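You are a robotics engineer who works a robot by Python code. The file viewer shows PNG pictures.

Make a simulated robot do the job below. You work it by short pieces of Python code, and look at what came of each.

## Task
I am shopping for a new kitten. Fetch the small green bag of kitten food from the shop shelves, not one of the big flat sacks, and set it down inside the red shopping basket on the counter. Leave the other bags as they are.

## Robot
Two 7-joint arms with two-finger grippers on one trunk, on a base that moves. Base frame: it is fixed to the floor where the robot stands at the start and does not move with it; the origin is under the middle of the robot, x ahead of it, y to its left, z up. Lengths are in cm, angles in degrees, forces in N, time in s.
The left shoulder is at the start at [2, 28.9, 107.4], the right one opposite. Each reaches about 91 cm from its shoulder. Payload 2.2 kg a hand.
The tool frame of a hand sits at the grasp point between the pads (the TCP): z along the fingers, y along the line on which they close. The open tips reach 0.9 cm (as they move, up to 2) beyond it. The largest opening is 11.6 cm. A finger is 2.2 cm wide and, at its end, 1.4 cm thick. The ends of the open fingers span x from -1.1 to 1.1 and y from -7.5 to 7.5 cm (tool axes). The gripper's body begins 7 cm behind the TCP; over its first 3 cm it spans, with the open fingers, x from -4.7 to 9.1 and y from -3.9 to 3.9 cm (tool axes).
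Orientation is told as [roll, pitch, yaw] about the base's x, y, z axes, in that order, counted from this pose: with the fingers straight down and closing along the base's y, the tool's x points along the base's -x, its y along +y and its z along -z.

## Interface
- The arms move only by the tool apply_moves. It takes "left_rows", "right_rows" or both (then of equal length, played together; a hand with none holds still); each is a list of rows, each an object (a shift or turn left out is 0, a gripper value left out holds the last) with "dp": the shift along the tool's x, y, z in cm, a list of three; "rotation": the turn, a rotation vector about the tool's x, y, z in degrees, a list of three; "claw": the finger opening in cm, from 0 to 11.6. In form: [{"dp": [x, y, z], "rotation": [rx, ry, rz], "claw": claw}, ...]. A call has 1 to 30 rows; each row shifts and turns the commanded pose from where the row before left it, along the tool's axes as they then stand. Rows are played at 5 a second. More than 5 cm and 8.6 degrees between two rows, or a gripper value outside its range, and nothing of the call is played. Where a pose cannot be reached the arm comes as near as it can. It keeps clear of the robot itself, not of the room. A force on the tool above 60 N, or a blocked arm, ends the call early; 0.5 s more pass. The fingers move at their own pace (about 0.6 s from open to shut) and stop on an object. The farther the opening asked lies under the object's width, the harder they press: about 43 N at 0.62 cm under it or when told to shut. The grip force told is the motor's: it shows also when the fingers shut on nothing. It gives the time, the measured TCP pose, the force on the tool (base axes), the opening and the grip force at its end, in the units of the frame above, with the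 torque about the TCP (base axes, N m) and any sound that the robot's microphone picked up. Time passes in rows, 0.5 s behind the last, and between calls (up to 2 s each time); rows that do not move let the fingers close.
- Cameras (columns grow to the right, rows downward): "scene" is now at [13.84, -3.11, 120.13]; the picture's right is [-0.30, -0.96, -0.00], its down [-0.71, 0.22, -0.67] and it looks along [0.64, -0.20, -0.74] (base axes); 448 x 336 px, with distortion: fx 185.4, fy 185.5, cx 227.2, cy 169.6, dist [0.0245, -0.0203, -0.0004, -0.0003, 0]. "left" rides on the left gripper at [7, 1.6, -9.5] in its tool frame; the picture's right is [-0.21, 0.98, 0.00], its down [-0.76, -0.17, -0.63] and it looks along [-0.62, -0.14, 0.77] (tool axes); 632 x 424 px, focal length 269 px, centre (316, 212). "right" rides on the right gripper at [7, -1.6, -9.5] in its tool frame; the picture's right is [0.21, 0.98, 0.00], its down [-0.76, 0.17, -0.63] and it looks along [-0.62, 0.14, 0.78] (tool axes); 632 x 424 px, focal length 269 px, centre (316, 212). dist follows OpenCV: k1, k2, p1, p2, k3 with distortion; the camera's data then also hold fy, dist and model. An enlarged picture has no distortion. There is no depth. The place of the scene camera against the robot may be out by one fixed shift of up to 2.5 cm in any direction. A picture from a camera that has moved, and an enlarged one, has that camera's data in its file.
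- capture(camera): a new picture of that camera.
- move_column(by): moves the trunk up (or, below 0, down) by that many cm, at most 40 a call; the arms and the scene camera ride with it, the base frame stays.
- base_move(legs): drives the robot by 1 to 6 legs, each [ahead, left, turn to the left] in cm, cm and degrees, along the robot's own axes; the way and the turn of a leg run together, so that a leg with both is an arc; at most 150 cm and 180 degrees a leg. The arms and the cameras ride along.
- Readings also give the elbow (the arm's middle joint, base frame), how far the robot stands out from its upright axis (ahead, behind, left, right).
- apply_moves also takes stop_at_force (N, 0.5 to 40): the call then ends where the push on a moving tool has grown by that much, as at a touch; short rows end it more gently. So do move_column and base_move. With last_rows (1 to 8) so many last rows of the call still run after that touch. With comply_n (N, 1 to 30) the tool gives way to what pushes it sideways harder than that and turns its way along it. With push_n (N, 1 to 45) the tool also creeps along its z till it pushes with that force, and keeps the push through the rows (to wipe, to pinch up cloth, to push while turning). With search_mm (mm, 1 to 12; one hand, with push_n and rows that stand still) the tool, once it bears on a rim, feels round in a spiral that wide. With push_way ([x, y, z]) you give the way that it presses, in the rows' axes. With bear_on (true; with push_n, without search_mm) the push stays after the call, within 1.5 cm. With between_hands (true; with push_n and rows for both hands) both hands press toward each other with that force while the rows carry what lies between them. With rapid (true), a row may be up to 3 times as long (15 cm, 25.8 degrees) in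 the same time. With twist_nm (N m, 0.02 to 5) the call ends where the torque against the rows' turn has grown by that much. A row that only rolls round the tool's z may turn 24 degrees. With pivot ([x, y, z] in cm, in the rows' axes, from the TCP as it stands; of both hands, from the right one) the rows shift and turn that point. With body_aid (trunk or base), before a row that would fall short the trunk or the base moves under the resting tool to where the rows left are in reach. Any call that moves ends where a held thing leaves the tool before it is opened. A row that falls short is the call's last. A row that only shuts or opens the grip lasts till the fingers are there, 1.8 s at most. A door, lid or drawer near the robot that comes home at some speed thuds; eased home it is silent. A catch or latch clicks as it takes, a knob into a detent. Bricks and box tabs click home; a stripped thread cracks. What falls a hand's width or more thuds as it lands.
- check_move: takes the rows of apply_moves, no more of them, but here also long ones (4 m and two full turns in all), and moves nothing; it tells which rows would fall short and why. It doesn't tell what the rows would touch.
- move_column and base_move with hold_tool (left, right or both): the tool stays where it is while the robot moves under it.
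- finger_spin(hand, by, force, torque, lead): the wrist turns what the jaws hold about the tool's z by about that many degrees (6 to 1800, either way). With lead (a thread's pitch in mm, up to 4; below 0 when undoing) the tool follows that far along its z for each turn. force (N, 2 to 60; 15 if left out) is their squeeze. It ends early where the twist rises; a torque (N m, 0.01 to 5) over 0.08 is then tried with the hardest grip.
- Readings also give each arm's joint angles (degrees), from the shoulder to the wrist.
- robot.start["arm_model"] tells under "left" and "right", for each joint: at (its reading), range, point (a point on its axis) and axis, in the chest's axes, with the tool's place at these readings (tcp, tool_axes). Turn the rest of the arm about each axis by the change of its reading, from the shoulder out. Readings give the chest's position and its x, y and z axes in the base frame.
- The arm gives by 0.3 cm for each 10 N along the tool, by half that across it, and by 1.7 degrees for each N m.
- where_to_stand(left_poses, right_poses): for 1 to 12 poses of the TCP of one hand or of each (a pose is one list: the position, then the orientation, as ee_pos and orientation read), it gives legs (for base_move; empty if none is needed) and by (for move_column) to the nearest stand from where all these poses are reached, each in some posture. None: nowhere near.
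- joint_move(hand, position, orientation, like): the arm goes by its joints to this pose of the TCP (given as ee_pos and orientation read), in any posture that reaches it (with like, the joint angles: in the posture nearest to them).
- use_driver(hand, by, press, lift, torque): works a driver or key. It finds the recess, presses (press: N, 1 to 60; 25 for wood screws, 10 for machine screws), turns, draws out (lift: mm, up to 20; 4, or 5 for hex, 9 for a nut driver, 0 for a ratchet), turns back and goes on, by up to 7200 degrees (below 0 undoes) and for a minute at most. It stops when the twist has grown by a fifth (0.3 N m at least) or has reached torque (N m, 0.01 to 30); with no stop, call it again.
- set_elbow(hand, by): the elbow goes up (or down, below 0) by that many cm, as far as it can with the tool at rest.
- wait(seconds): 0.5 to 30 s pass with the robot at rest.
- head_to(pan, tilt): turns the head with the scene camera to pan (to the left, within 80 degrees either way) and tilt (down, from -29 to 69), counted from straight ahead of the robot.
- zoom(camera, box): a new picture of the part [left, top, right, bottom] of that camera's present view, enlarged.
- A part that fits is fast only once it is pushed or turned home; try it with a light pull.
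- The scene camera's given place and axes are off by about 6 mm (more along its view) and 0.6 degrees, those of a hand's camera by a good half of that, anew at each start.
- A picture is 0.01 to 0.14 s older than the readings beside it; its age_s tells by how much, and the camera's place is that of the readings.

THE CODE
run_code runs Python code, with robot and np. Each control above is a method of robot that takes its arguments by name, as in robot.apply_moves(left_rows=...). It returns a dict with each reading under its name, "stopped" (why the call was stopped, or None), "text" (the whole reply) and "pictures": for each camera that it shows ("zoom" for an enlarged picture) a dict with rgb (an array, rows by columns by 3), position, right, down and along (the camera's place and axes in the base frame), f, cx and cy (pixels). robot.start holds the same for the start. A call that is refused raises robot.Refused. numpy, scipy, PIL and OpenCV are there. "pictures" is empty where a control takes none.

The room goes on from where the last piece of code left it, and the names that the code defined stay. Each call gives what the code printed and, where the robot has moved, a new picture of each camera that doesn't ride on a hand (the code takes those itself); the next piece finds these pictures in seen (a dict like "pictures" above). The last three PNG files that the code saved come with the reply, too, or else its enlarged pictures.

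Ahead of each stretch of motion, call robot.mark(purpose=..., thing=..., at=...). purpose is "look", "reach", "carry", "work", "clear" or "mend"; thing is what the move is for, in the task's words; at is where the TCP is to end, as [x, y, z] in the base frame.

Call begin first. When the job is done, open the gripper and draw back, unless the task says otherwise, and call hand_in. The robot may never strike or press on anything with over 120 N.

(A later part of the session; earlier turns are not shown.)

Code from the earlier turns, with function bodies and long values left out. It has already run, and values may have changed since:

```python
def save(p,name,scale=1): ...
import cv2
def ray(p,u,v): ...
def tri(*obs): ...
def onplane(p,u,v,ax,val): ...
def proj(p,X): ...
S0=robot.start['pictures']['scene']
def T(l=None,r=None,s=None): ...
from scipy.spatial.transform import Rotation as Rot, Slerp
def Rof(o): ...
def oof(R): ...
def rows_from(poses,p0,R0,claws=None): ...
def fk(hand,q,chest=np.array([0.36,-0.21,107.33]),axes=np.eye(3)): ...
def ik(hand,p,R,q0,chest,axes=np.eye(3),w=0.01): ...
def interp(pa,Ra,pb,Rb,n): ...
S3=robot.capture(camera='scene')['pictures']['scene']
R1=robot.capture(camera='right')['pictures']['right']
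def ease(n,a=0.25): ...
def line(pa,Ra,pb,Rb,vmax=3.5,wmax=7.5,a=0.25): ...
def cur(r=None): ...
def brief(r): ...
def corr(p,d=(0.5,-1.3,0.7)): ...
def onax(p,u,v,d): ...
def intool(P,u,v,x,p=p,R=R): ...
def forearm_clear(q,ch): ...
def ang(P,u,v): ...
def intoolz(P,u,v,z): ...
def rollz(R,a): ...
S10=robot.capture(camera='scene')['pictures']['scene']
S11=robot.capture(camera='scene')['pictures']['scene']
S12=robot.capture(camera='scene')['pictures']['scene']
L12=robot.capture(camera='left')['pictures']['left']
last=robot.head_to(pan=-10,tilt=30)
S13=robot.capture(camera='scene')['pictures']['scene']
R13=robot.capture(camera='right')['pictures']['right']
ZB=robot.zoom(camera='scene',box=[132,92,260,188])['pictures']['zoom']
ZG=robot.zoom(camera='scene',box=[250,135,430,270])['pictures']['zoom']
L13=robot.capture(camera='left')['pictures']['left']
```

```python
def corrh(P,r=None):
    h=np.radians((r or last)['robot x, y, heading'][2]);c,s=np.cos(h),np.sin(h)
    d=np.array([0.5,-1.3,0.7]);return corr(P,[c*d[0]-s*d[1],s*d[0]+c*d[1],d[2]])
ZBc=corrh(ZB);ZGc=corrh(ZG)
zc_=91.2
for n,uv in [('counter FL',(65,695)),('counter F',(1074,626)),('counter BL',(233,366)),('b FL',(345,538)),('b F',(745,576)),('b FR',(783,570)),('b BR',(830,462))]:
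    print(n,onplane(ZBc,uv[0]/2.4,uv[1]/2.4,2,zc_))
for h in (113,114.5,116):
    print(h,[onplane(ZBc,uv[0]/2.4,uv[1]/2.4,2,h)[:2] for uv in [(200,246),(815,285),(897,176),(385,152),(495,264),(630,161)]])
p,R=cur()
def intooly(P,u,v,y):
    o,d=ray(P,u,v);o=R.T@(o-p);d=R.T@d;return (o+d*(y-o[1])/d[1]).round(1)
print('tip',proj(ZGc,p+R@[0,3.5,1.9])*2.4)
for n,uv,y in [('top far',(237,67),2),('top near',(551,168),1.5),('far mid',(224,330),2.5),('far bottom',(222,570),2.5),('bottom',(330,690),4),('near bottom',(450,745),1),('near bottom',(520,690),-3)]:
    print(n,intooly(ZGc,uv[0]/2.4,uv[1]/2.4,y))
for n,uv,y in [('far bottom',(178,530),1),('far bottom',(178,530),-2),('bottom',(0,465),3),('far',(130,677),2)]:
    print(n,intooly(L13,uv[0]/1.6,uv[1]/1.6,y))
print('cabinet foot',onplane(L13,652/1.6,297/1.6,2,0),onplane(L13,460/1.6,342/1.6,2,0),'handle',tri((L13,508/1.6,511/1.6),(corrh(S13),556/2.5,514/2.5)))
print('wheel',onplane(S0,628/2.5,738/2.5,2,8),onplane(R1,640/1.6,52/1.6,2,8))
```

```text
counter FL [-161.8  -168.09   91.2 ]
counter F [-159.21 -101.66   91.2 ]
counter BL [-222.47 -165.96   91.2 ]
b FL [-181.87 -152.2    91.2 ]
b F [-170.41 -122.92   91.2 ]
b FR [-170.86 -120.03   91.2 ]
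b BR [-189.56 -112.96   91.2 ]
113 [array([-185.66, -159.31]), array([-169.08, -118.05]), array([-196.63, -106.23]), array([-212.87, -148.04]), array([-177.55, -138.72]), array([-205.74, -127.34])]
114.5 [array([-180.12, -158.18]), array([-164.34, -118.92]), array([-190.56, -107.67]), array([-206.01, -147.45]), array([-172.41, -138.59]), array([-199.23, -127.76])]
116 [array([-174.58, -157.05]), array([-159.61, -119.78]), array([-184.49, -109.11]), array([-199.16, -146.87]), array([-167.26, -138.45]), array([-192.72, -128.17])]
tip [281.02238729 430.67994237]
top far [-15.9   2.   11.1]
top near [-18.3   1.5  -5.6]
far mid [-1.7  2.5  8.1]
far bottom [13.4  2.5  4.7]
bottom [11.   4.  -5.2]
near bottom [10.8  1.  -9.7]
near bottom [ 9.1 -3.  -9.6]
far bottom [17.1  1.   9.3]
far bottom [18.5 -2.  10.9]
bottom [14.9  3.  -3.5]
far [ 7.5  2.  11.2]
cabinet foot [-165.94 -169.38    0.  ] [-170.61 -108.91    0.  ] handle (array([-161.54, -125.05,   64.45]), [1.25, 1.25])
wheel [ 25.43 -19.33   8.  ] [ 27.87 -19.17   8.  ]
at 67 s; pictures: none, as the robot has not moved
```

```python
print(S3['position']-[0.38,-0.16,87.36],S11['position']-[-31.0,0.6,127.17])
print(S3['along'],S11['along'],S3['right'],S11['right'])
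for n,P in [('none',ZG),('world',corr(ZG)),('robot',ZGc)]:
    print(n,proj(P,p+R@[0,3.5,1.9])*2.4,proj(P,p+R@[7,-1.6,-9.5])*2.4)
ZGc=corr(ZG);ZBc=corr(ZB)
for n,uv,y in [('top far',(237,67),2),('top near',(551,168),1.5),('far mid',(224,330),2.5),('far bottom',(222,570),2.5),('bottom',(330,690),4),('near bottom',(450,745),1),('near bottom',(520,690),-3)]:
    print(n,intooly(ZGc,uv[0]/2.4,uv[1]/2.4,y))
for n,uv in [('counter FL',(65,695)),('counter F',(1074,626)),('counter BL',(233,366)),('b FL',(345,538)),('b F',(745,576)),('b FR',(783,570)),('b BR',(830,462))]:
    print(n,onplane(ZBc,uv[0]/2.4,uv[1]/2.4,2,zc_))
for h in (113,114,115):
    print(h,[onplane(ZBc,uv[0]/2.4,uv[1]/2.4,2,h)[:2] for uv in [(200,246),(815,285),(897,176),(385,152),(495,264),(630,161)]])
print('handle',tri((L13,508/1.6,511/1.6),(corr(S13),556/2.5,514/2.5)))
```

```text
[15.05 -2.96 15.77] [-15.21   2.89  15.72]
[ 0.8171 -0.2174 -0.534 ] [-0.817   0.2113 -0.5366] [-2.573e-01 -9.663e-01 -4.000e-04] [ 0.2517  0.9678 -0.0021]
none [302.5451396  410.34812601] [531.22045102 646.79046845]
world [318.36452674 411.46070311] [544.01910715 643.58643068]
robot [281.02238729 430.67994237] [509.18001222 670.00175313]
top far [-14.3   2.   13.7]
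top near [-16.8   1.5  -4.3]
far mid [ 1.   2.5 10.6]
far bottom [17.4  2.5  6.9]
bottom [15.   4.  -3.6]
near bottom [14.4  1.  -8.7]
near bottom [12.2 -3.  -8.7]
counter FL [-160.78 -170.68   91.2 ]
counter F [-158.2  -104.26   91.2 ]
counter BL [-221.46 -168.56   91.2 ]
b FL [-180.86 -154.79   91.2 ]
b F [-169.4  -125.51   91.2 ]
b FR [-169.85 -122.63   91.2 ]
b BR [-188.55 -115.56   91.2 ]
113 [array([-184.65, -161.9 ]), array([-168.07, -120.65]), array([-195.62, -108.83]), array([-211.86, -150.63]), array([-176.54, -141.32]), array([-204.73, -129.94])]
114 [array([-180.95, -161.15]), array([-164.91, -121.22]), array([-191.57, -109.79]), array([-207.29, -150.24]), array([-173.11, -141.23]), array([-200.39, -130.21])]
115 [array([-177.26, -160.4 ]), array([-161.75, -121.8 ]), array([-187.52, -110.75]), array([-202.72, -149.85]), array([-169.68, -141.14]), array([-196.05, -130.49])]
handle (array([-155.74, -127.28,   68.17]), [0.21, 0.21])
at 67 s; pictures: none, as the robot has not moved
```

```python
p,R=cur();q=np.array(last['right_joint angles']);ch=np.array(last['chest position'])+[0,0,6];axs=last['chest axes']
Rp=Rof([0,-8,248.3]);print(Rp.round(2))
bx,by,_=last['robot x, y, heading']
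stand=np.array([-122.5,-162.0])
off=np.array([bx-stand[0],by-stand[1],0])
A=np.array([-180.5,-135.0,133.5])+off
path=interp(p+[0,0,6],R,A,Rp,8)+interp(A,Rp,np.array([-186.3,-135.6,125])+off,Rp,2)+interp(np.array([-186.3,-135.6,125])+off,Rp,np.array([-186.3,-135.6,103])+off,Rp,3)
for pp,RR in path:
    q,e=ik('right',pp,RR,q,ch,axs);t,Q,pts=fk('right',q,ch,axs)
    print((pp-off).round(1),q.round(0),round(e,2),'elb',(pts[3]-off).round(0),'wr',(pts[5]-off).round(0))
print(robot.check_move(right_rows=rows_from([(a-[0,0,6],b) for a,b in path],p,R))['text'])
print(last['trunk travel left (down, up)'])
```

```text
[[ 0.37  0.93 -0.05]
 [ 0.92 -0.37 -0.13]
 [-0.14  0.   -0.99]]
[-176.1 -128.1  115.1] [129.  19. -10. 128. -38.  78.  -9.] 0.01 elb [-154. -121.  152.] wr [-157. -122.  119.]
[-176.8 -129.1  117.7] [139.  13. -14. 128. -44.  63.  -2.] 0.01 elb [-151. -124.  158.] wr [-159. -122.  125.]
[-177.4 -130.1  120.3] [146.   8. -15. 125. -55.  48.   9.] 0.01 elb [-148. -127.  161.] wr [-161. -122.  131.]
[-178.  -131.1  123. ] [150.   2. -16. 119. -77.  39.  30.] 0.02 elb [-146. -131.  163.] wr [-164. -123.  136.]
[-178.6 -132.   125.6] [150. -10. -22. 112. -98.  46.  54.] 0.02 elb [-146. -138.  163.] wr [-168. -124.  142.]
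[-179.3 -133.   128.2] [ 148.  -17.  -28.  102. -113.   56.   69.] 0.01 elb [-146. -142.  162.] wr [-172. -127.  146.]
[-179.9 -134.   130.9] [ 145.  -21.  -32.   91. -125.   68.   78.] 0.01 elb [-147. -145.  160.] wr [-176. -129.  151.]
[-180.5 -135.   133.5] [ 141.  -22.  -35.   78. -134.   79.   84.] 0.01 elb [-149. -145.  158.] wr [-179. -132.  154.]
[-183.4 -135.3  129.2] [ 135.  -21.  -34.   74. -133.   76.   85.] 0.0 elb [-151. -145.  156.] wr [-182. -133.  150.]
[-186.3 -135.6  125. ] [ 128.  -19.  -34.   68. -132.   74.   87.] 0.0 elb [-154. -144.  153.] wr [-185. -133.  146.]
[-186.3 -135.6  117.7] [ 123.  -20.  -32.   72. -130.   66.   84.] 0.0 elb [-156. -144.  150.] wr [-185. -133.  138.]
[-186.3 -135.6  110.3] [ 117.  -19.  -31.   72. -128.   59.   82.] 0.0 elb [-157. -143.  147.] wr [-185. -133.  131.]
[-186.3 -135.6  103. ] [ 110.  -18.  -30.   70. -126.   53.   81.] 0.0 elb [-159. -143.  142.] wr [-185. -133.  124.]
every row is in reach
[-41.6, 7.4]
at 67 s; pictures: scene
```

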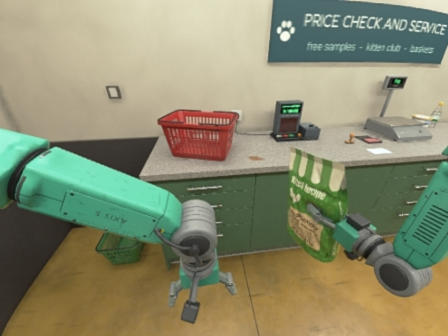

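```python
A=np.array([-180.5,-135.0,133.5])+off
robot.mark(purpose='carry',thing='small green bag of kitten food',at=[float(a) for a in A])
last=robot.move_column(by=6)
p,R=cur()
path=line(p,R,A,Rp,vmax=3,wmax=6)
last=robot.apply_moves(right_rows=rows_from(path,p,R));brief(last);print(last['left_ee_pos'])
S14=robot.capture(camera='scene')['pictures']['scene'];save(S14,'s14.png',2.5)
R14=robot.capture(camera='right')['pictures']['right'];save(R14,'r14.png',1.2)
ZB2=robot.zoom(camera='scene',box=[132,100,260,196])['pictures']['zoom'];save(ZB2,'zb2.png',2.4)
```

```text
stopped None
time 73.2
right_ee_pos [-112.19, -112.73, 133.67]
right_orientation [-0.6, -9.3, -111.5]
right_force [0.7, -0.1, -17.6]
right_torque [-0.33, 0.16, -0.02]
right_opening 4.76
right_grip_force 35.2
right_joint angles [146.7, -16.5, -23.9, 80.7, -143.2, 73.3, 88.6]
right_elbow [-78.14, -120.2, 160.96]
chest position [-55.27, -139.44, 133.07]
robot x, y, heading [-54.37, -139.69, -179.5]
stands out [62.3, 29.7, 36.0, 38.3]
>> right joints allow a turn about the tool's z of: [10.0, -270.0]
[-94.67, -140.1, 103.45]
at 74 s; pictures: scene, s14.png, r14.png, zb2.png
```

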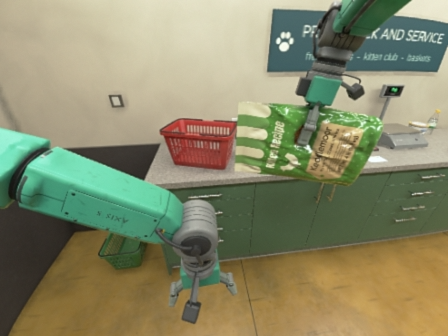

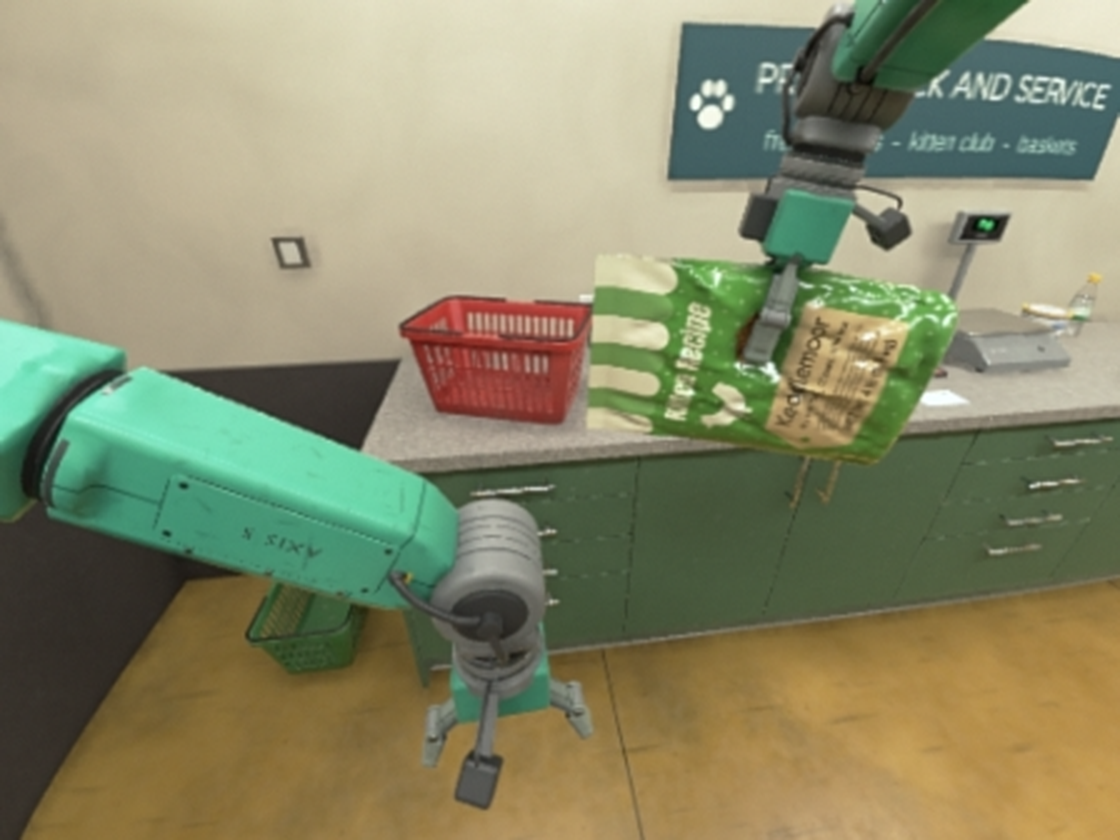

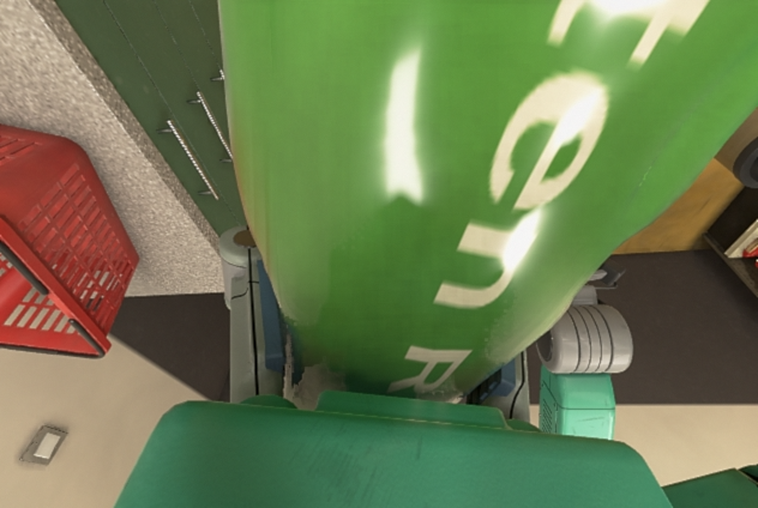

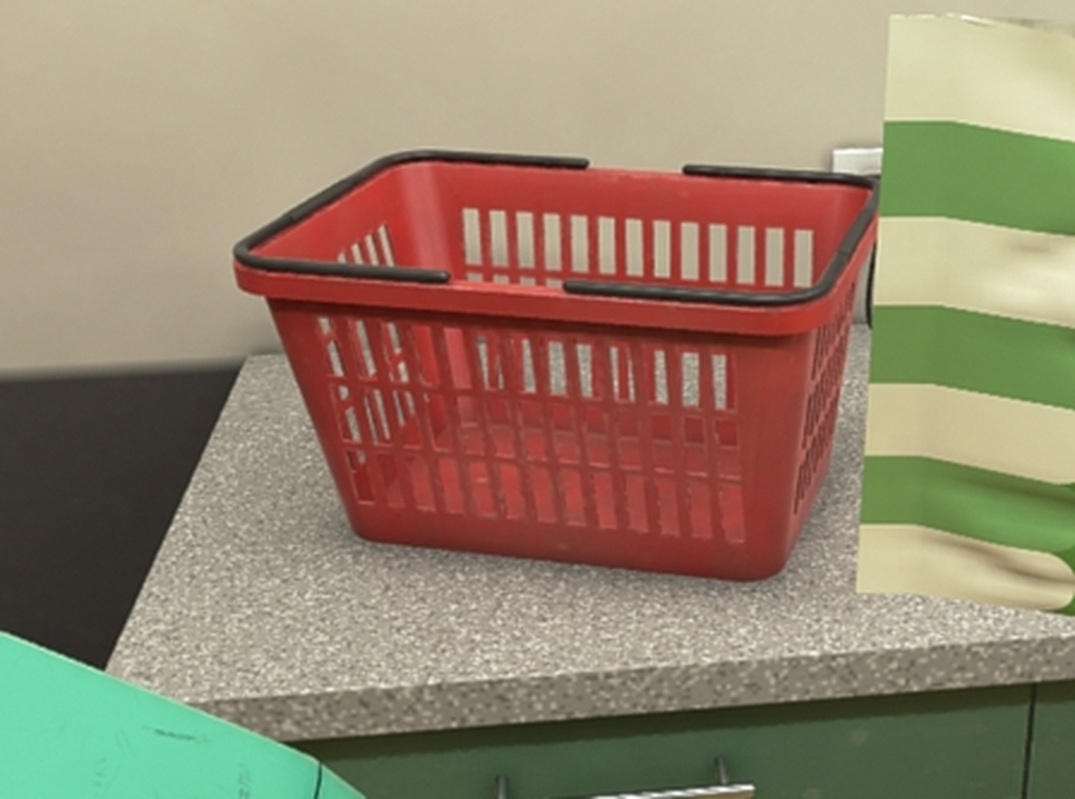

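```python
p,R=cur()
S14c=corr(S14)
print('tip',proj(S14c,p+R@[0,3.5,1.9])*2.5,'cam',proj(S14c,p+R@[7,-1.6,-9.5])*2.5)
for n,uv,y in [('top far',(588,428),2),('top near',(596,255),1.5),('far mid',(740,447),2.5),('far bottom',(880,462),2.5),('bottom',(925,390),1),('near bottom',(955,300),0)]:
    t=intooly(S14c,uv[0]/2.5,uv[1]/2.5,y);print(n,t,(p+R@t).round(1))
print('handle end near R',tri((corr(ZB2),566/2.4,286/2.4),(R14,47/1.2,293/1.2)),'near L',tri((corr(ZB2),448/2.4,276/2.4),(R14,70/1.2,320/1.2)))
print('drawer handle',tri((S14c,554/2.5,487/2.5),(R14,169/1.2,122/1.2)))
print('counter edge',onplane(R14,5/1.2,0,2,91.2),onplane(R14,215/1.2,258/1.2,2,91.2),'bFL',onplane(R14,138/1.2,258/1.2,2,91.2))
ZG2=robot.zoom(camera='scene',box=[225,65,395,195])['pictures']['zoom'];save(ZG2,'zg2.png',2.4)
```

```text
tip [746.5110484  365.89961223] cam [860.65563848 250.81456548]
top far [-14.1   2.   14.4] [-116.4 -128.5  121.7]
top near [-16.9   1.5  -5. ] [-116.6 -128.1  141.3]
far mid [ 2.9  2.5 11.6] [-109.6 -112.7  121.7]
far bottom [16.8  2.5  9.4] [-104.4  -99.6  121.7]
bottom [17.5  1.   1.2] [-105.   -97.2  129.6]
near bottom [16.   0.  -7.3] [-105.9  -97.   138.3]
handle end near R (array([-170.69, -137.24,  114.5 ]), [0.02, 0.02]) near L (array([-174.28, -145.1 ,  114.52]), [0.06, 0.06])
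drawer handle (array([-160.28, -127.2 ,   79.35]), [0.46, 0.46])
counter edge [-162.35 -105.01   91.2 ] [-162.3  -156.37   91.2 ] bFL [-182.22 -154.15   91.2 ]
at 75 s; pictures: zg2.png
```

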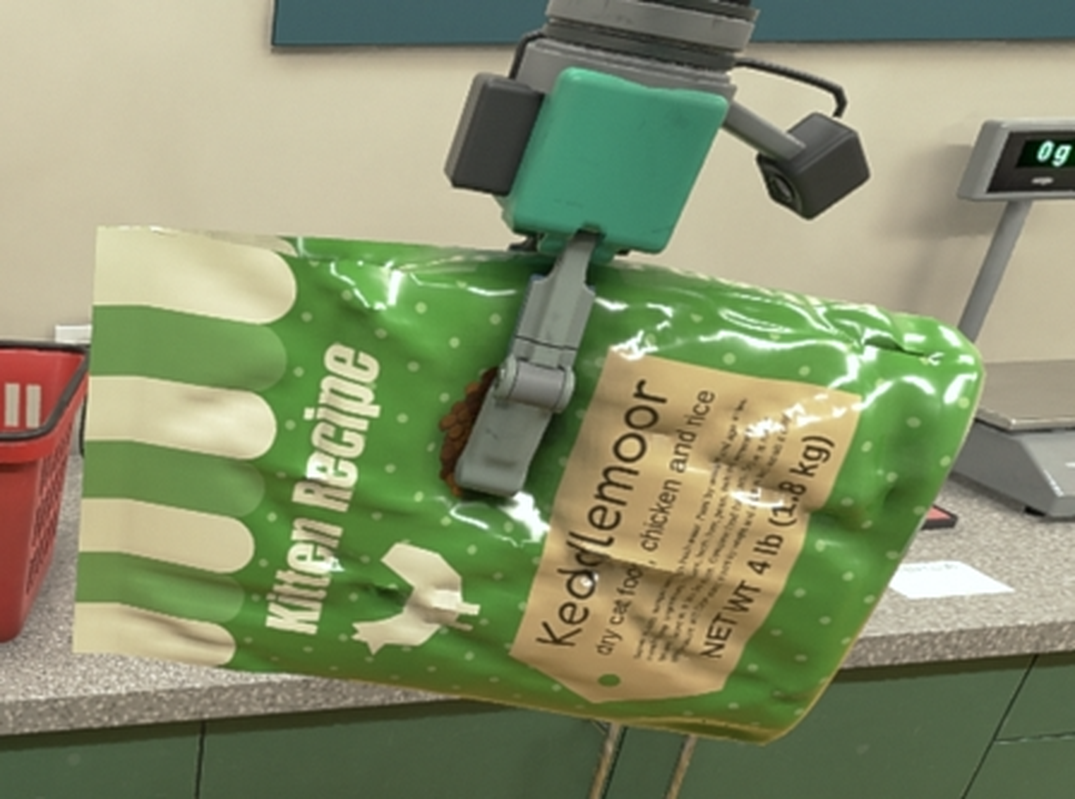

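```python
robot.mark(purpose='carry',thing='small green bag of kitten food',at=[-180.5,-135.0,133.5])
last=robot.base_move(legs=[[68.5,21.7,0]]);brief(last);print(last['left_ee_pos'],last['left_force'])
S15=robot.capture(camera='scene')['pictures']['scene'];save(S15,'s15.png',2.5)
R15=robot.capture(camera='right')['pictures']['right'];save(R15,'r15.png',1.6)
ZB3=robot.zoom(camera='scene',box=[180,115,420,295])['pictures']['zoom'];save(ZB3,'zb3.png',2.4)
```

```text
stopped None
time 79.8
right_ee_pos [-180.16, -134.45, 133.58]
right_orientation [-0.2, -8.1, -111.9]
right_force [0.1, -0.8, -17.2]
right_torque [-0.33, 0.19, 0.0]
right_opening 4.76
right_grip_force 34.7
right_joint angles [146.2, -17.0, -24.3, 80.0, -143.8, 74.0, 89.2]
right_elbow [-146.22, -142.21, 160.95]
chest position [-123.17, -161.37, 133.11]
robot x, y, heading [-122.28, -161.49, 180.1]
stands out [62.3, 30.4, 36.0, 38.1]
[-162.57, -161.76, 103.53] [1.2, 0.4, -0.3]
at 81 s; pictures: scene, s15.png, r15.png, zb3.png
```

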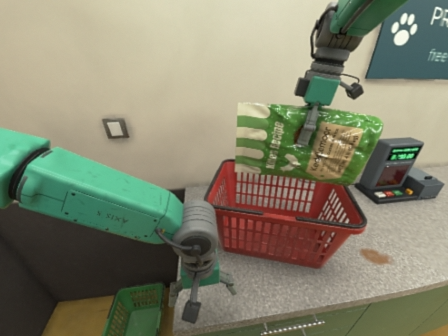

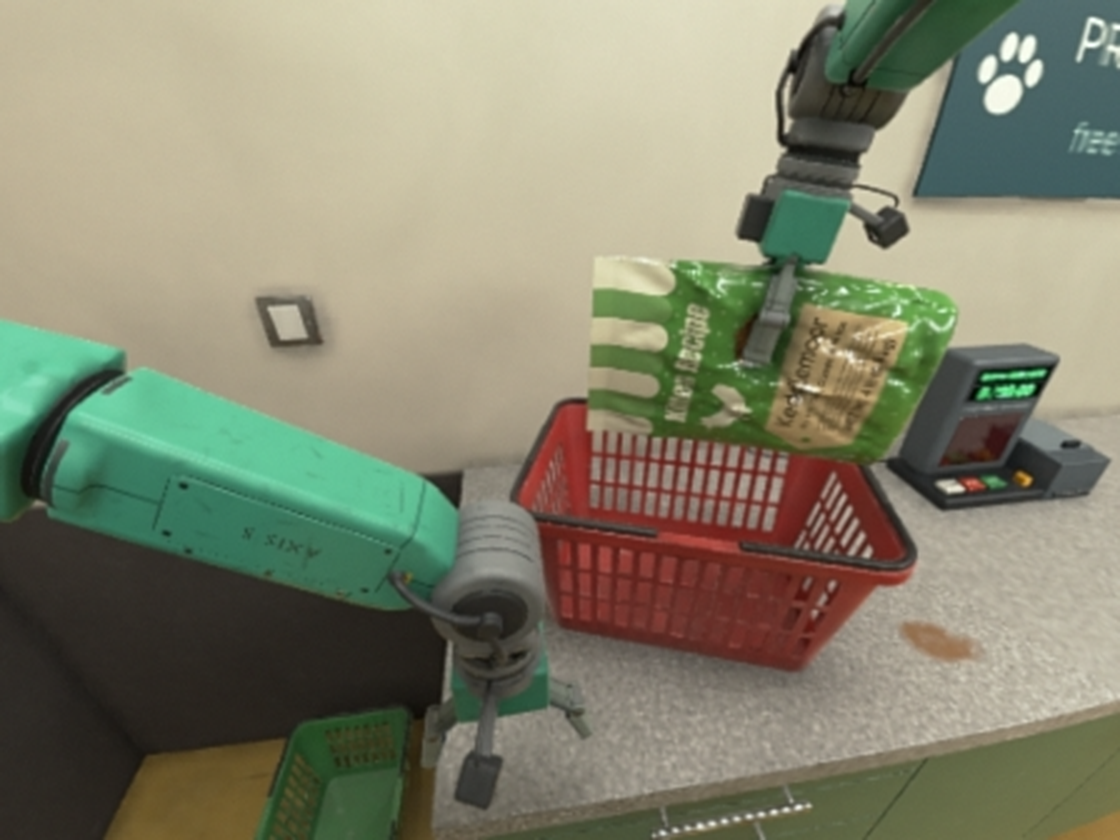

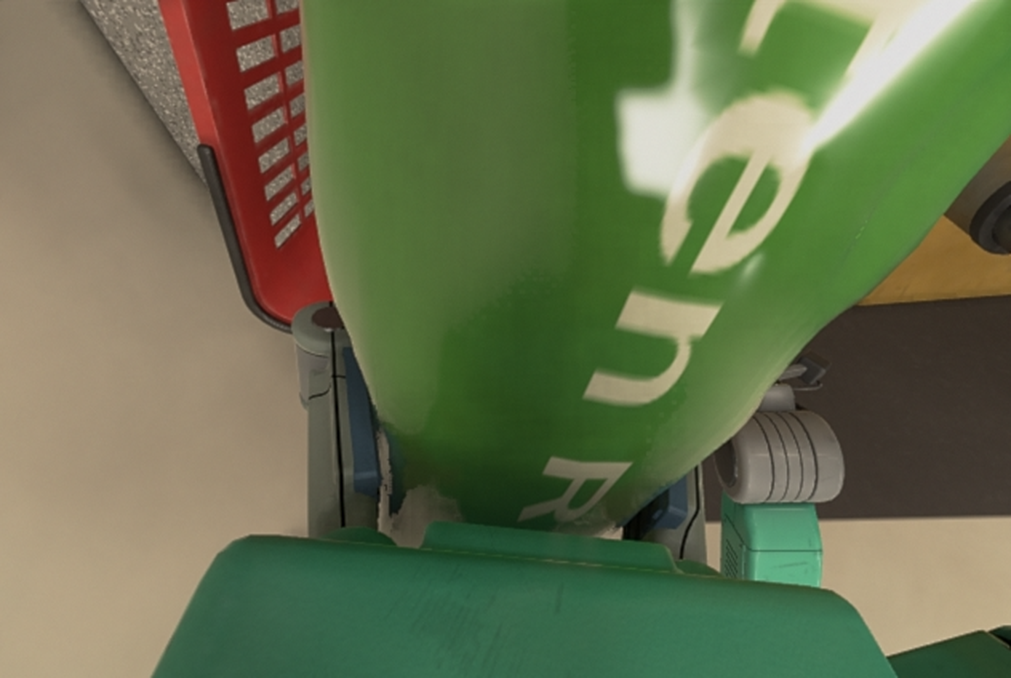

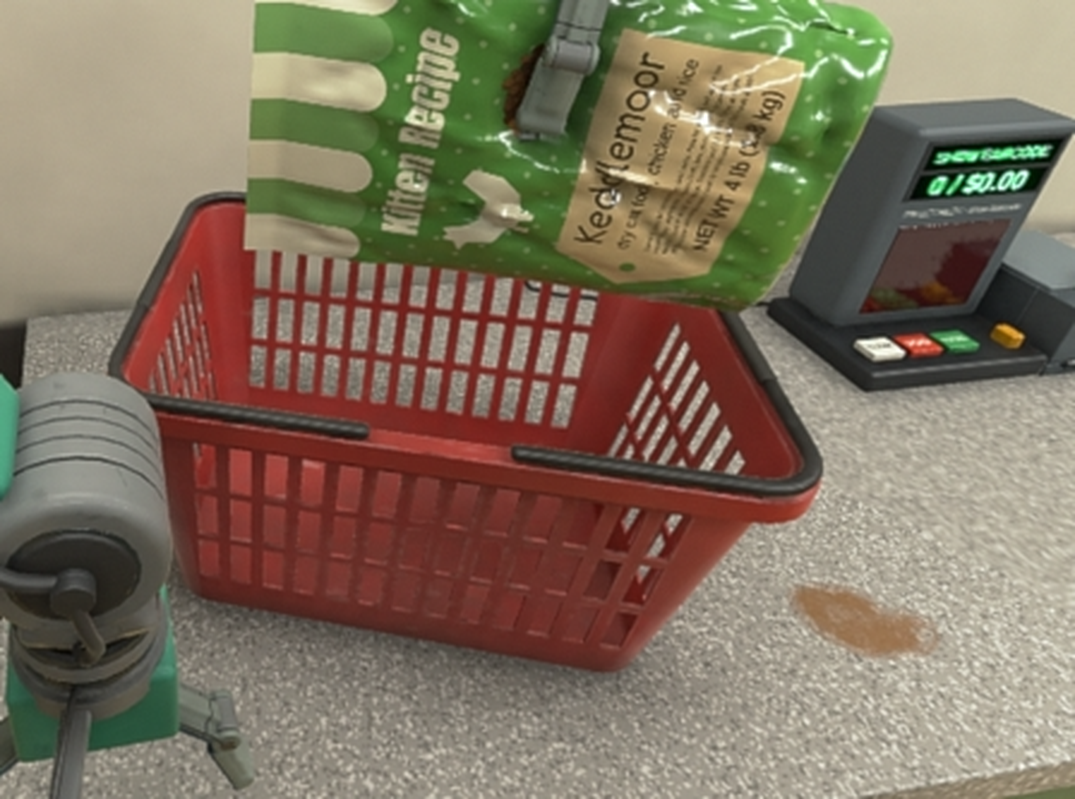

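```python
p,R=cur();C3=corr(ZB3);C2=corr(ZB2)
print('near R',tri((C3,514/2.4,452/2.4),(C2,566/2.4,286/2.4),(R14,47/1.2,293/1.2)),'near L',tri((C3,368/2.4,431/2.4),(C2,448/2.4,276/2.4),(R14,70/1.2,320/1.2)))
print('far L',tri((R15,204/1.6,146/1.6),(C2,588/2.4,163/2.4)),onplane(R15,204/1.6,146/1.6,2,114.5),onplane(R15,250/1.6,300/1.6,2,114.5))
pts={n:onplane(C3,uv[0]/2.4,uv[1]/2.4,2,114.5) for n,uv in [('nR',(514,452)),('nL',(368,431)),('nLL',(160,402)),('nRR',(760,488)),('Rmid',(768,380)),('R2',(810,455)),('Lmid',(145,302)),('L2',(185,215)),('far',(240,197))]}
u=pts['nRR']-pts['nLL'];u/=np.linalg.norm(u);w=np.array([-u[1],u[0],0]);print('axis',np.degrees(np.arctan2(u[1],u[0])))
M=(pts['nR']+pts['nL'])/2
def uv_(X): return np.array([(X-M)@u,(X-M)@w,X[2]]).round(1)
for n,X in pts.items(): print(n,X,uv_(X))
for n,uv in [('bFL',(195,594)),('bF',(600,672)),('bFR',(632,664))]: print(n,uv_(onplane(C3,uv[0]/2.4,uv[1]/2.4,2,91.2)))
print('hand cam far L end',uv_(onplane(R15,204/1.6,146/1.6,2,114.5)),uv_(onplane(R15,290/1.6,329/1.6,2,114.5)))
print('TCP',uv_(p))
print('stain',tri((C3,865/2.4,622/2.4),(corr(S13),640/2.5,396/2.5)))
S15c=corr(S15)
for n,uv,y in [('tip',(757,364),3.5),('top far',(587,429),2),('top near',(595,257),1.5),('far mid',(740,447),2.5),('far bottom',(880,462),2.5),('bottom',(925,390),1),('near bottom',(957,305),0)]:
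    t=intooly(S15c,uv[0]/2.5,uv[1]/2.5,y);print(n,t,uv_(p+R@t))
```

```text
near R (array([-169.88, -137.  ,  114.79]), [0.14, 0.25, 0.18]) near L (array([-173.29, -144.78,  114.78]), [0.25, 0.24, 0.31])
far L (array([-200.54, -134.19,  114.57]), [0.02, 0.02]) [-200.61 -134.23  114.5 ] [-205.72 -146.99  114.5 ]
axis 68.12884338345515
nR [-170.02 -136.73  114.5 ] [  4.3  -0.  114.5]
nL [-173.23 -144.69  114.5 ] [ -4.3   0.  114.5]
nLL [-178.07 -156.95  114.5 ] [-1.750e+01 -1.000e-01  1.145e+02]
nRR [-165.   -124.39  114.5 ] [ 1.760e+01 -1.000e-01  1.145e+02]
Rmid [-173.16 -116.91  114.5 ] [ 21.5  10.3 114.5]
R2 [-166.74 -119.58  114.5 ] [ 21.4   3.3 114.5]
Lmid [-189.43 -156.72  114.5 ] [-21.5  10.6 114.5]
L2 [-202.55 -151.7   114.5 ] [-21.7  24.6 114.5]
far [-205.15 -146.07  114.5 ] [-17.5  29.1 114.5]
bFL [-16.2   3.3  91.2]
bF [14.9  3.  91.2]
bFR [17.4  4.2 91.2]
hand cam far L end [ -4.8  29.3 114.5] [-21.5  26.4 114.5]
TCP [  2.6  10.3 133.6]
stain (array([-168.5 , -103.65,   91.91]), [0.18, 0.18])
tip [1.  3.5 1.4] [  3.4   6.8 132. ]
top far [-14.3   2.   14.1] [-13.5   8.3 121.6]
top near [-16.8   1.5  -5.2] [-13.3   8.7 141.1]
far mid [ 2.8  2.5 11.6] [  3.8   7.8 121.7]
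far bottom [16.7  2.5  9.6] [ 17.8   7.8 121.7]
bottom [17.7  1.   1.5] [ 19.9   9.2 129.6]
near bottom [16.7  0.  -6.6] [ 20.1  10.2 137.8]
at 81 s; pictures: none, as the robot has not moved
```

```python
C=M+0.2*u+14.4*w
p,R=cur()
Rp=Rof([0,-8,248.1])
n=14;path=[]
sl=Slerp([0,1],Rot.from_matrix([R,Rp]))
zs_=ease(n,0.3)
for i in range(n):
    s=min(1,(i+1)/5);s=s*s*(3-2*s)
    path.append((np.array([p[0]+(C[0]-p[0])*s,p[1]+(C[1]-p[1])*s,p[2]+(107.0-p[2])*zs_[i]]),sl(s).as_matrix()))
print([uv_(a).tolist() for a,_ in path])
rows=rows_from(path,p,R);c=robot.check_move(right_rows=rows)['text'];print(c)
assert 'every row' in c
robot.mark(purpose='carry',thing='small green bag of kitten food',at=[float(C[0]),float(C[1]),103.5])
last=robot.apply_moves(right_rows=rows);brief(last)
R16=robot.capture(camera='right')['pictures']['right'];save(R16,'r16.png',1.4)
ZB4=robot.zoom(camera='scene',box=[180,115,420,295])['pictures']['zoom'];save(ZB4,'zb4.png',2.4)
```

```text
[[2.4, 10.7, 133.3], [1.8, 11.7, 132.3], [1.1, 12.9, 130.7], [0.5, 14.0, 128.4], [0.2, 14.4, 125.7], [0.2, 14.4, 123.0], [0.2, 14.4, 120.3], [0.2, 14.4, 117.6], [0.2, 14.4, 114.9], [0.2, 14.4, 112.2], [0.2, 14.4, 109.9], [0.2, 14.4, 108.3], [0.2, 14.4, 107.3], [0.2, 14.4, 107.0]]
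every row is in reach
stopped None
time 86.6
right_ee_pos [-184.7, -135.08, 106.99]
right_orientation [-0.2, -8.0, -111.9]
right_force [0.9, -0.1, -17.7]
right_torque [-0.28, 0.11, 0.03]
right_opening 4.76
right_grip_force 34.9
right_joint angles [119.6, -14.4, -19.9, 77.6, -136.2, 48.8, 84.0]
right_elbow [-156.67, -140.85, 148.25]
chest position [-123.29, -161.42, 133.08]
robot x, y, heading [-122.28, -161.49, 180.1]
stands out [66.9, 30.4, 36.0, 37.3]
>> right joints allow a turn about the tool's z of: [80.0, -270.0]
at 87 s; pictures: scene, r16.png, zb4.png
```

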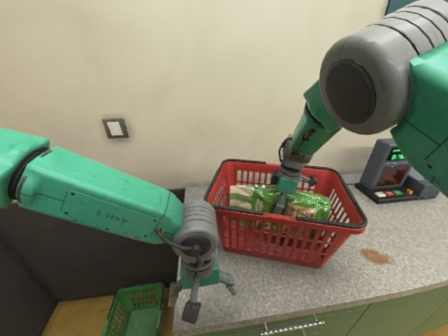

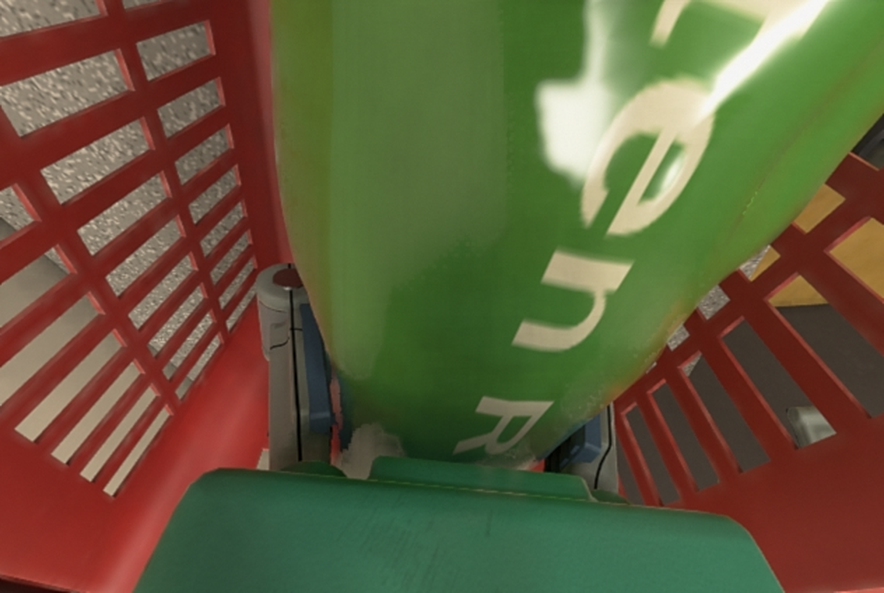

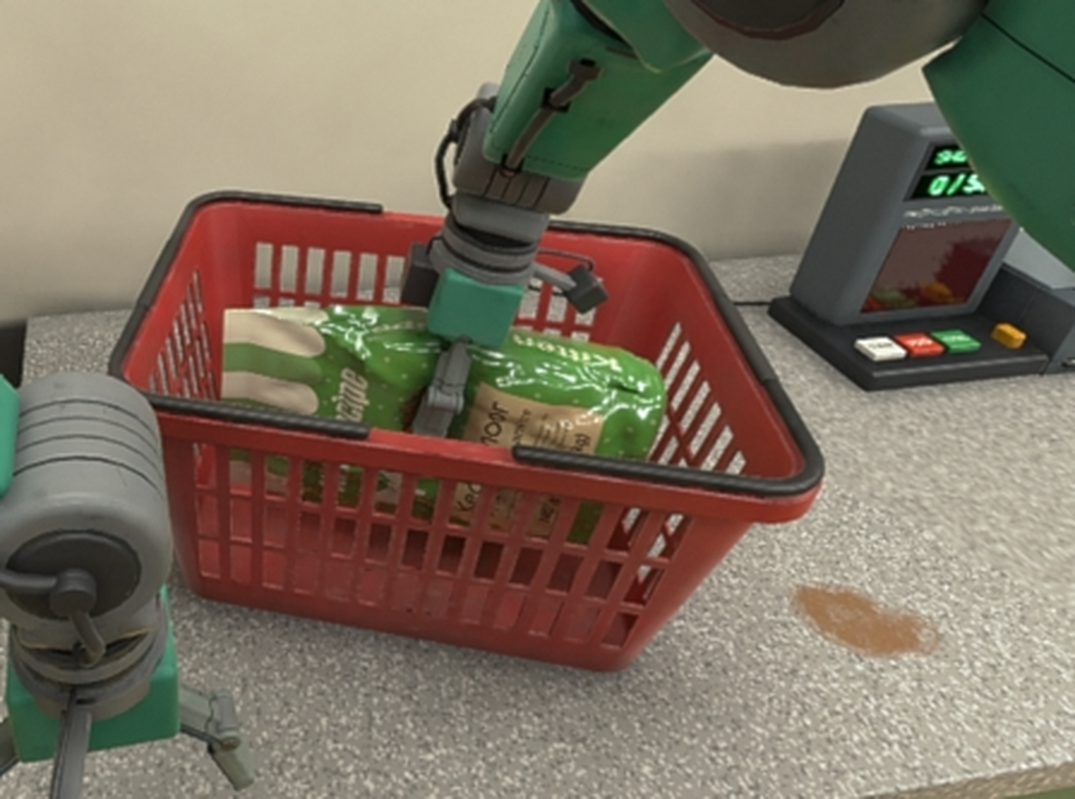

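```python
p,R=cur()
path=[(p-[0,0,0.45*(i+1)],R) for i in range(12)]
last=robot.apply_moves(right_rows=rows_from(path,p,R),stop_at_force=11);brief(last)
R17=robot.capture(camera='right')['pictures']['right'];save(R17,'r17.png',1.4)
ZB5=robot.zoom(camera='scene',box=[180,115,420,295])['pictures']['zoom'];save(ZB5,'zb5.png',2.4)
```

```text
stopped stopped in row 10 (right hand): the force on the tool changed by as much as was asked; the commanded pose now lies on the row's line, as far along as the tool got
time 89.5
right_ee_pos [-184.77, -135.15, 104.05]
right_orientation [-0.2, -7.0, -111.7]
right_force [-1.1, -2.3, -12.2]
right_torque [-0.1, -0.03, 0.04]
right_opening 4.48
right_grip_force 40.4
right_joint angles [116.1, -13.6, -18.9, 75.7, -137.9, 46.3, 85.1]
right_elbow [-157.77, -140.78, 146.13]
chest position [-123.14, -161.6, 133.13]
robot x, y, heading [-122.27, -161.49, 180.1]
stands out [67.1, 30.4, 36.2, 37.1]
>> right joints allow a turn about the tool's z of: [90.0, -270.0]
>> stopped in row 10 (right hand): the force on the tool changed by as much as was asked; the commanded pose now lies on the row's line, as far along as the tool got
at 90 s; pictures: scene, r17.png, zb5.png
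```

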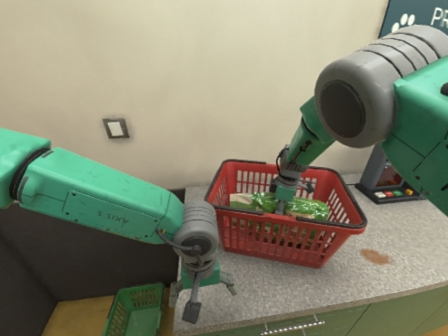

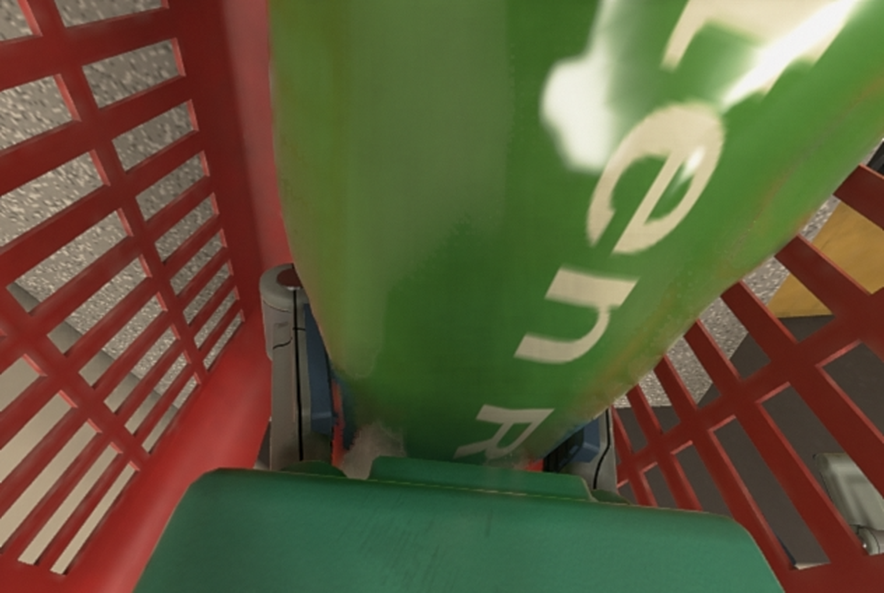

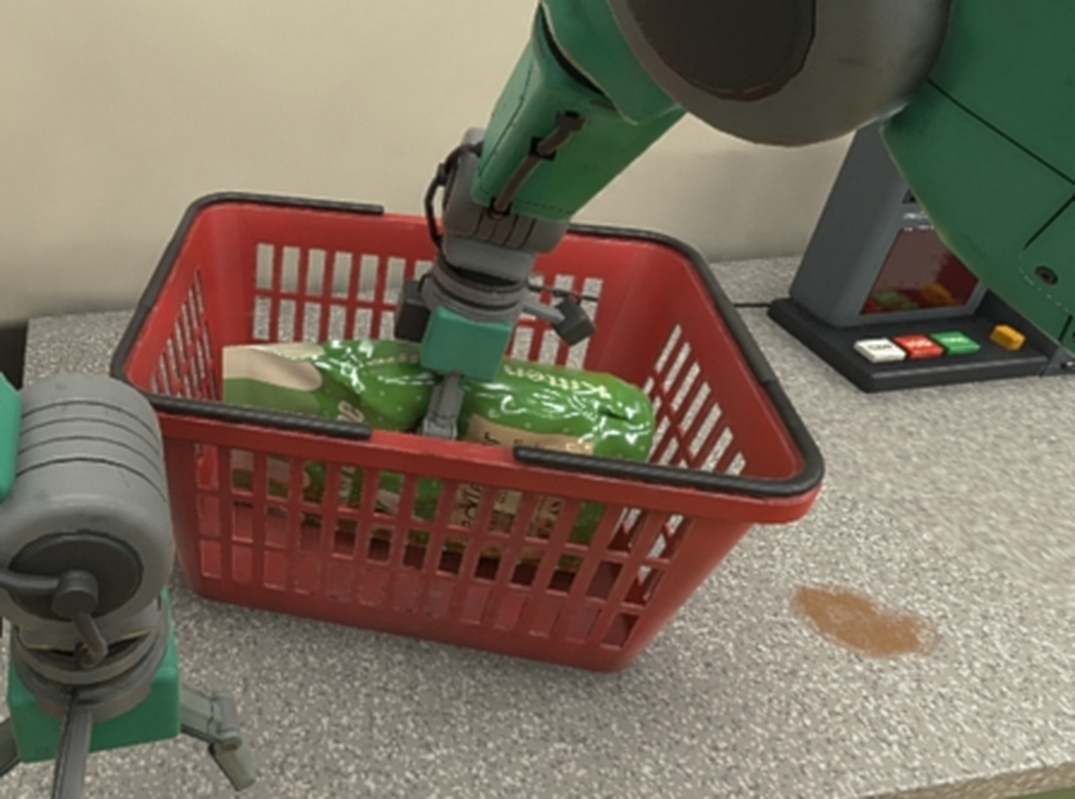

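```python
p,R=cur()
last=robot.apply_moves(right_rows=rows_from([(p-[0,0,0.25],R),(p-[0,0,0.5],R)],p,R));brief(last)
if last['right_force'][2]>-10:
    robot.mark(purpose='clear',thing='small green bag of kitten food',at=[float(p[0]),float(p[1]),126.0])
    last=robot.apply_moves(right_rows=[{'claw':c} for c in (5.5,7,8.3,9.4,10.5,11.6,11.6)]);brief(last)
R18=robot.capture(camera='right')['pictures']['right'];save(R18,'r18.png',1.4)
ZB6=robot.zoom(camera='scene',box=[180,115,420,295])['pictures']['zoom'];save(ZB6,'zb6.png',2.4)
```

```text
stopped None
time 90.5
right_ee_pos [-184.69, -135.16, 103.85]
right_orientation [-0.2, -7.4, -111.6]
right_force [-1.7, -3.7, -6.3]
right_torque [0.06, -0.02, 0.02]
right_opening 4.48
right_grip_force 39.5
right_joint angles [115.9, -13.2, -18.7, 75.7, -137.6, 46.2, 84.6]
right_elbow [-157.62, -140.03, 146.16]
chest position [-123.1, -161.62, 133.14]
robot x, y, heading [-122.29, -161.49, 180.1]
stands out [67.1, 30.4, 36.2, 37.1]
>> right joints allow a turn about the tool's z of: [90.0, -270.0]
stopped None
time 94.9
right_ee_pos [-184.55, -135.28, 104.05]
right_orientation [-0.4, -7.9, -111.9]
right_force [0.2, 0.2, 0.0]
right_torque [-0.01, 0.02, -0.01]
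right_opening 11.44
right_grip_force 0.1
right_joint angles [116.0, -13.3, -18.9, 75.8, -136.9, 46.1, 84.3]
right_elbow [-157.51, -140.09, 146.29]
chest position [-123.04, -161.59, 133.29]
robot x, y, heading [-122.28, -161.49, 180.1]
stands out [69.8, 30.4, 36.1, 37.2]
>> left_mean force: [-0.02, -0.16, -0.04]
>> right_mean force: [-0.56, -0.64, -3.23]
>> right joints allow a turn about the tool's z of: [90.0, -270.0]
at 95 s; pictures: scene, r18.png, zb6.png
```

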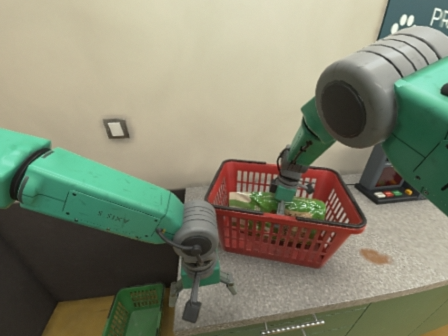

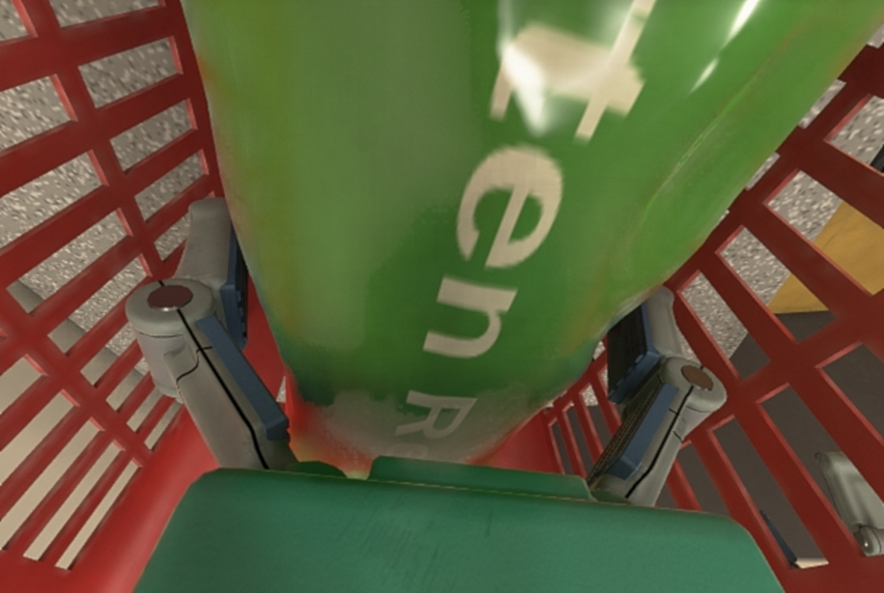

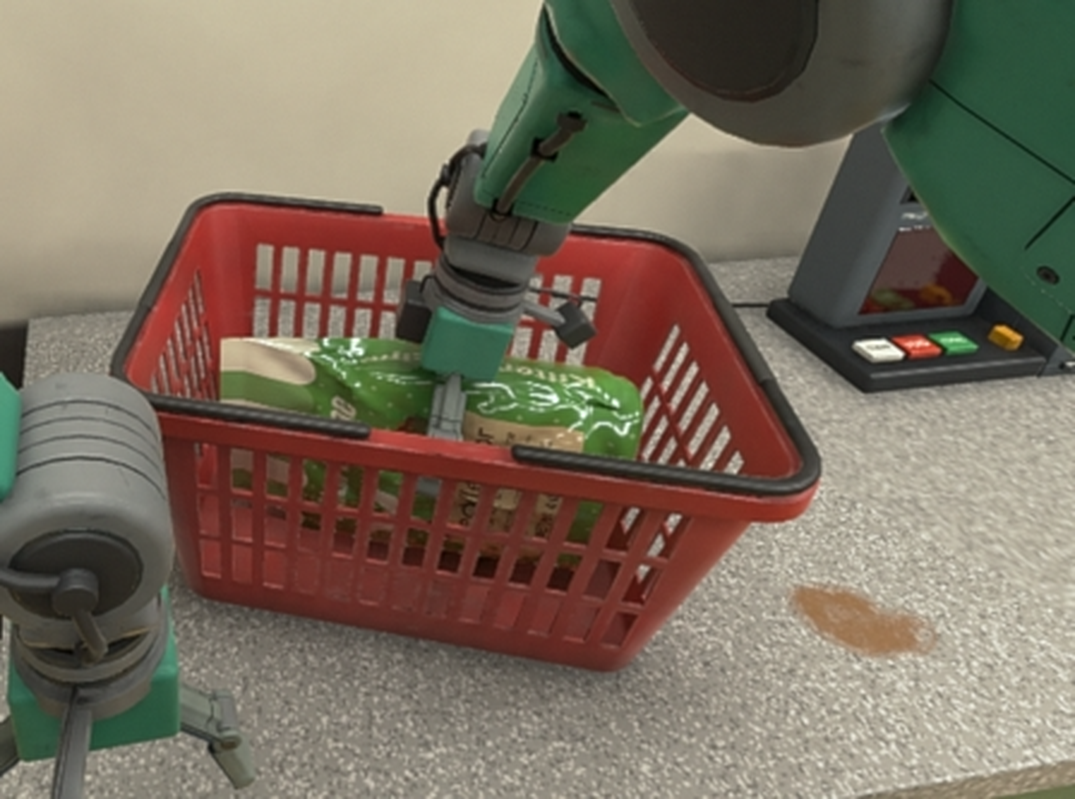

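```python
R19=robot.capture(camera='right')['pictures']['right'];save(R19,'r19.png',1.4)
g=lambda P:cv2.cvtColor(P['rgb'].astype(np.uint8),cv2.COLOR_RGB2GRAY)
m=cv2.matchTemplate(g(R19),g(R18)[100:260,295:410],cv2.TM_CCOEFF_NORMED);_,mx,_,loc=cv2.minMaxLoc(m);print(mx,loc)
if abs(loc[0]-295)<25:
    p,R=cur()
    n=14;path=[]
    for s in ease(n,0.3):
        z=p[2]+28*s;b=np.clip((z-118)/14,0,1)**2
        path.append((np.array([p[0]+8*b,p[1],z]),R))
    rows=rows_from(path,p,R);c=robot.check_move(right_rows=rows)['text'];print(c)
    robot.mark(purpose='clear',thing='small green bag of kitten food',at=[float(a) for a in path[-1][0]])
    last=robot.apply_moves(right_rows=rows);brief(last)
    R20=robot.capture(camera='right')['pictures']['right'];save(R20,'r20.png',1.4)
    ZB7=robot.zoom(camera='scene',box=[180,115,420,295])['pictures']['zoom'];save(ZB7,'zb7.png',2.4)
```

```text
0.9994385838508606 (295, 100)
every row is in reach
stopped None
time 98.2
right_ee_pos [-176.69, -135.01, 131.31]
right_orientation [-0.4, -7.9, -111.9]
right_force [-0.1, 0.5, -0.2]
right_torque [0.0, -0.01, 0.06]
right_opening 11.44
right_grip_force 0.1
right_joint angles [149.7, -18.7, -21.9, 89.9, -142.9, 68.3, 86.6]
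right_elbow [-144.65, -143.32, 161.73]
chest position [-122.87, -161.49, 133.11]
robot x, y, heading [-122.28, -161.49, 180.1]
stands out [61.9, 30.4, 36.2, 37.3]
>> right joints allow a turn about the tool's z of: [0.0, -270.0]
at 98 s; pictures: scene, r19.png, r20.png, zb7.png
```

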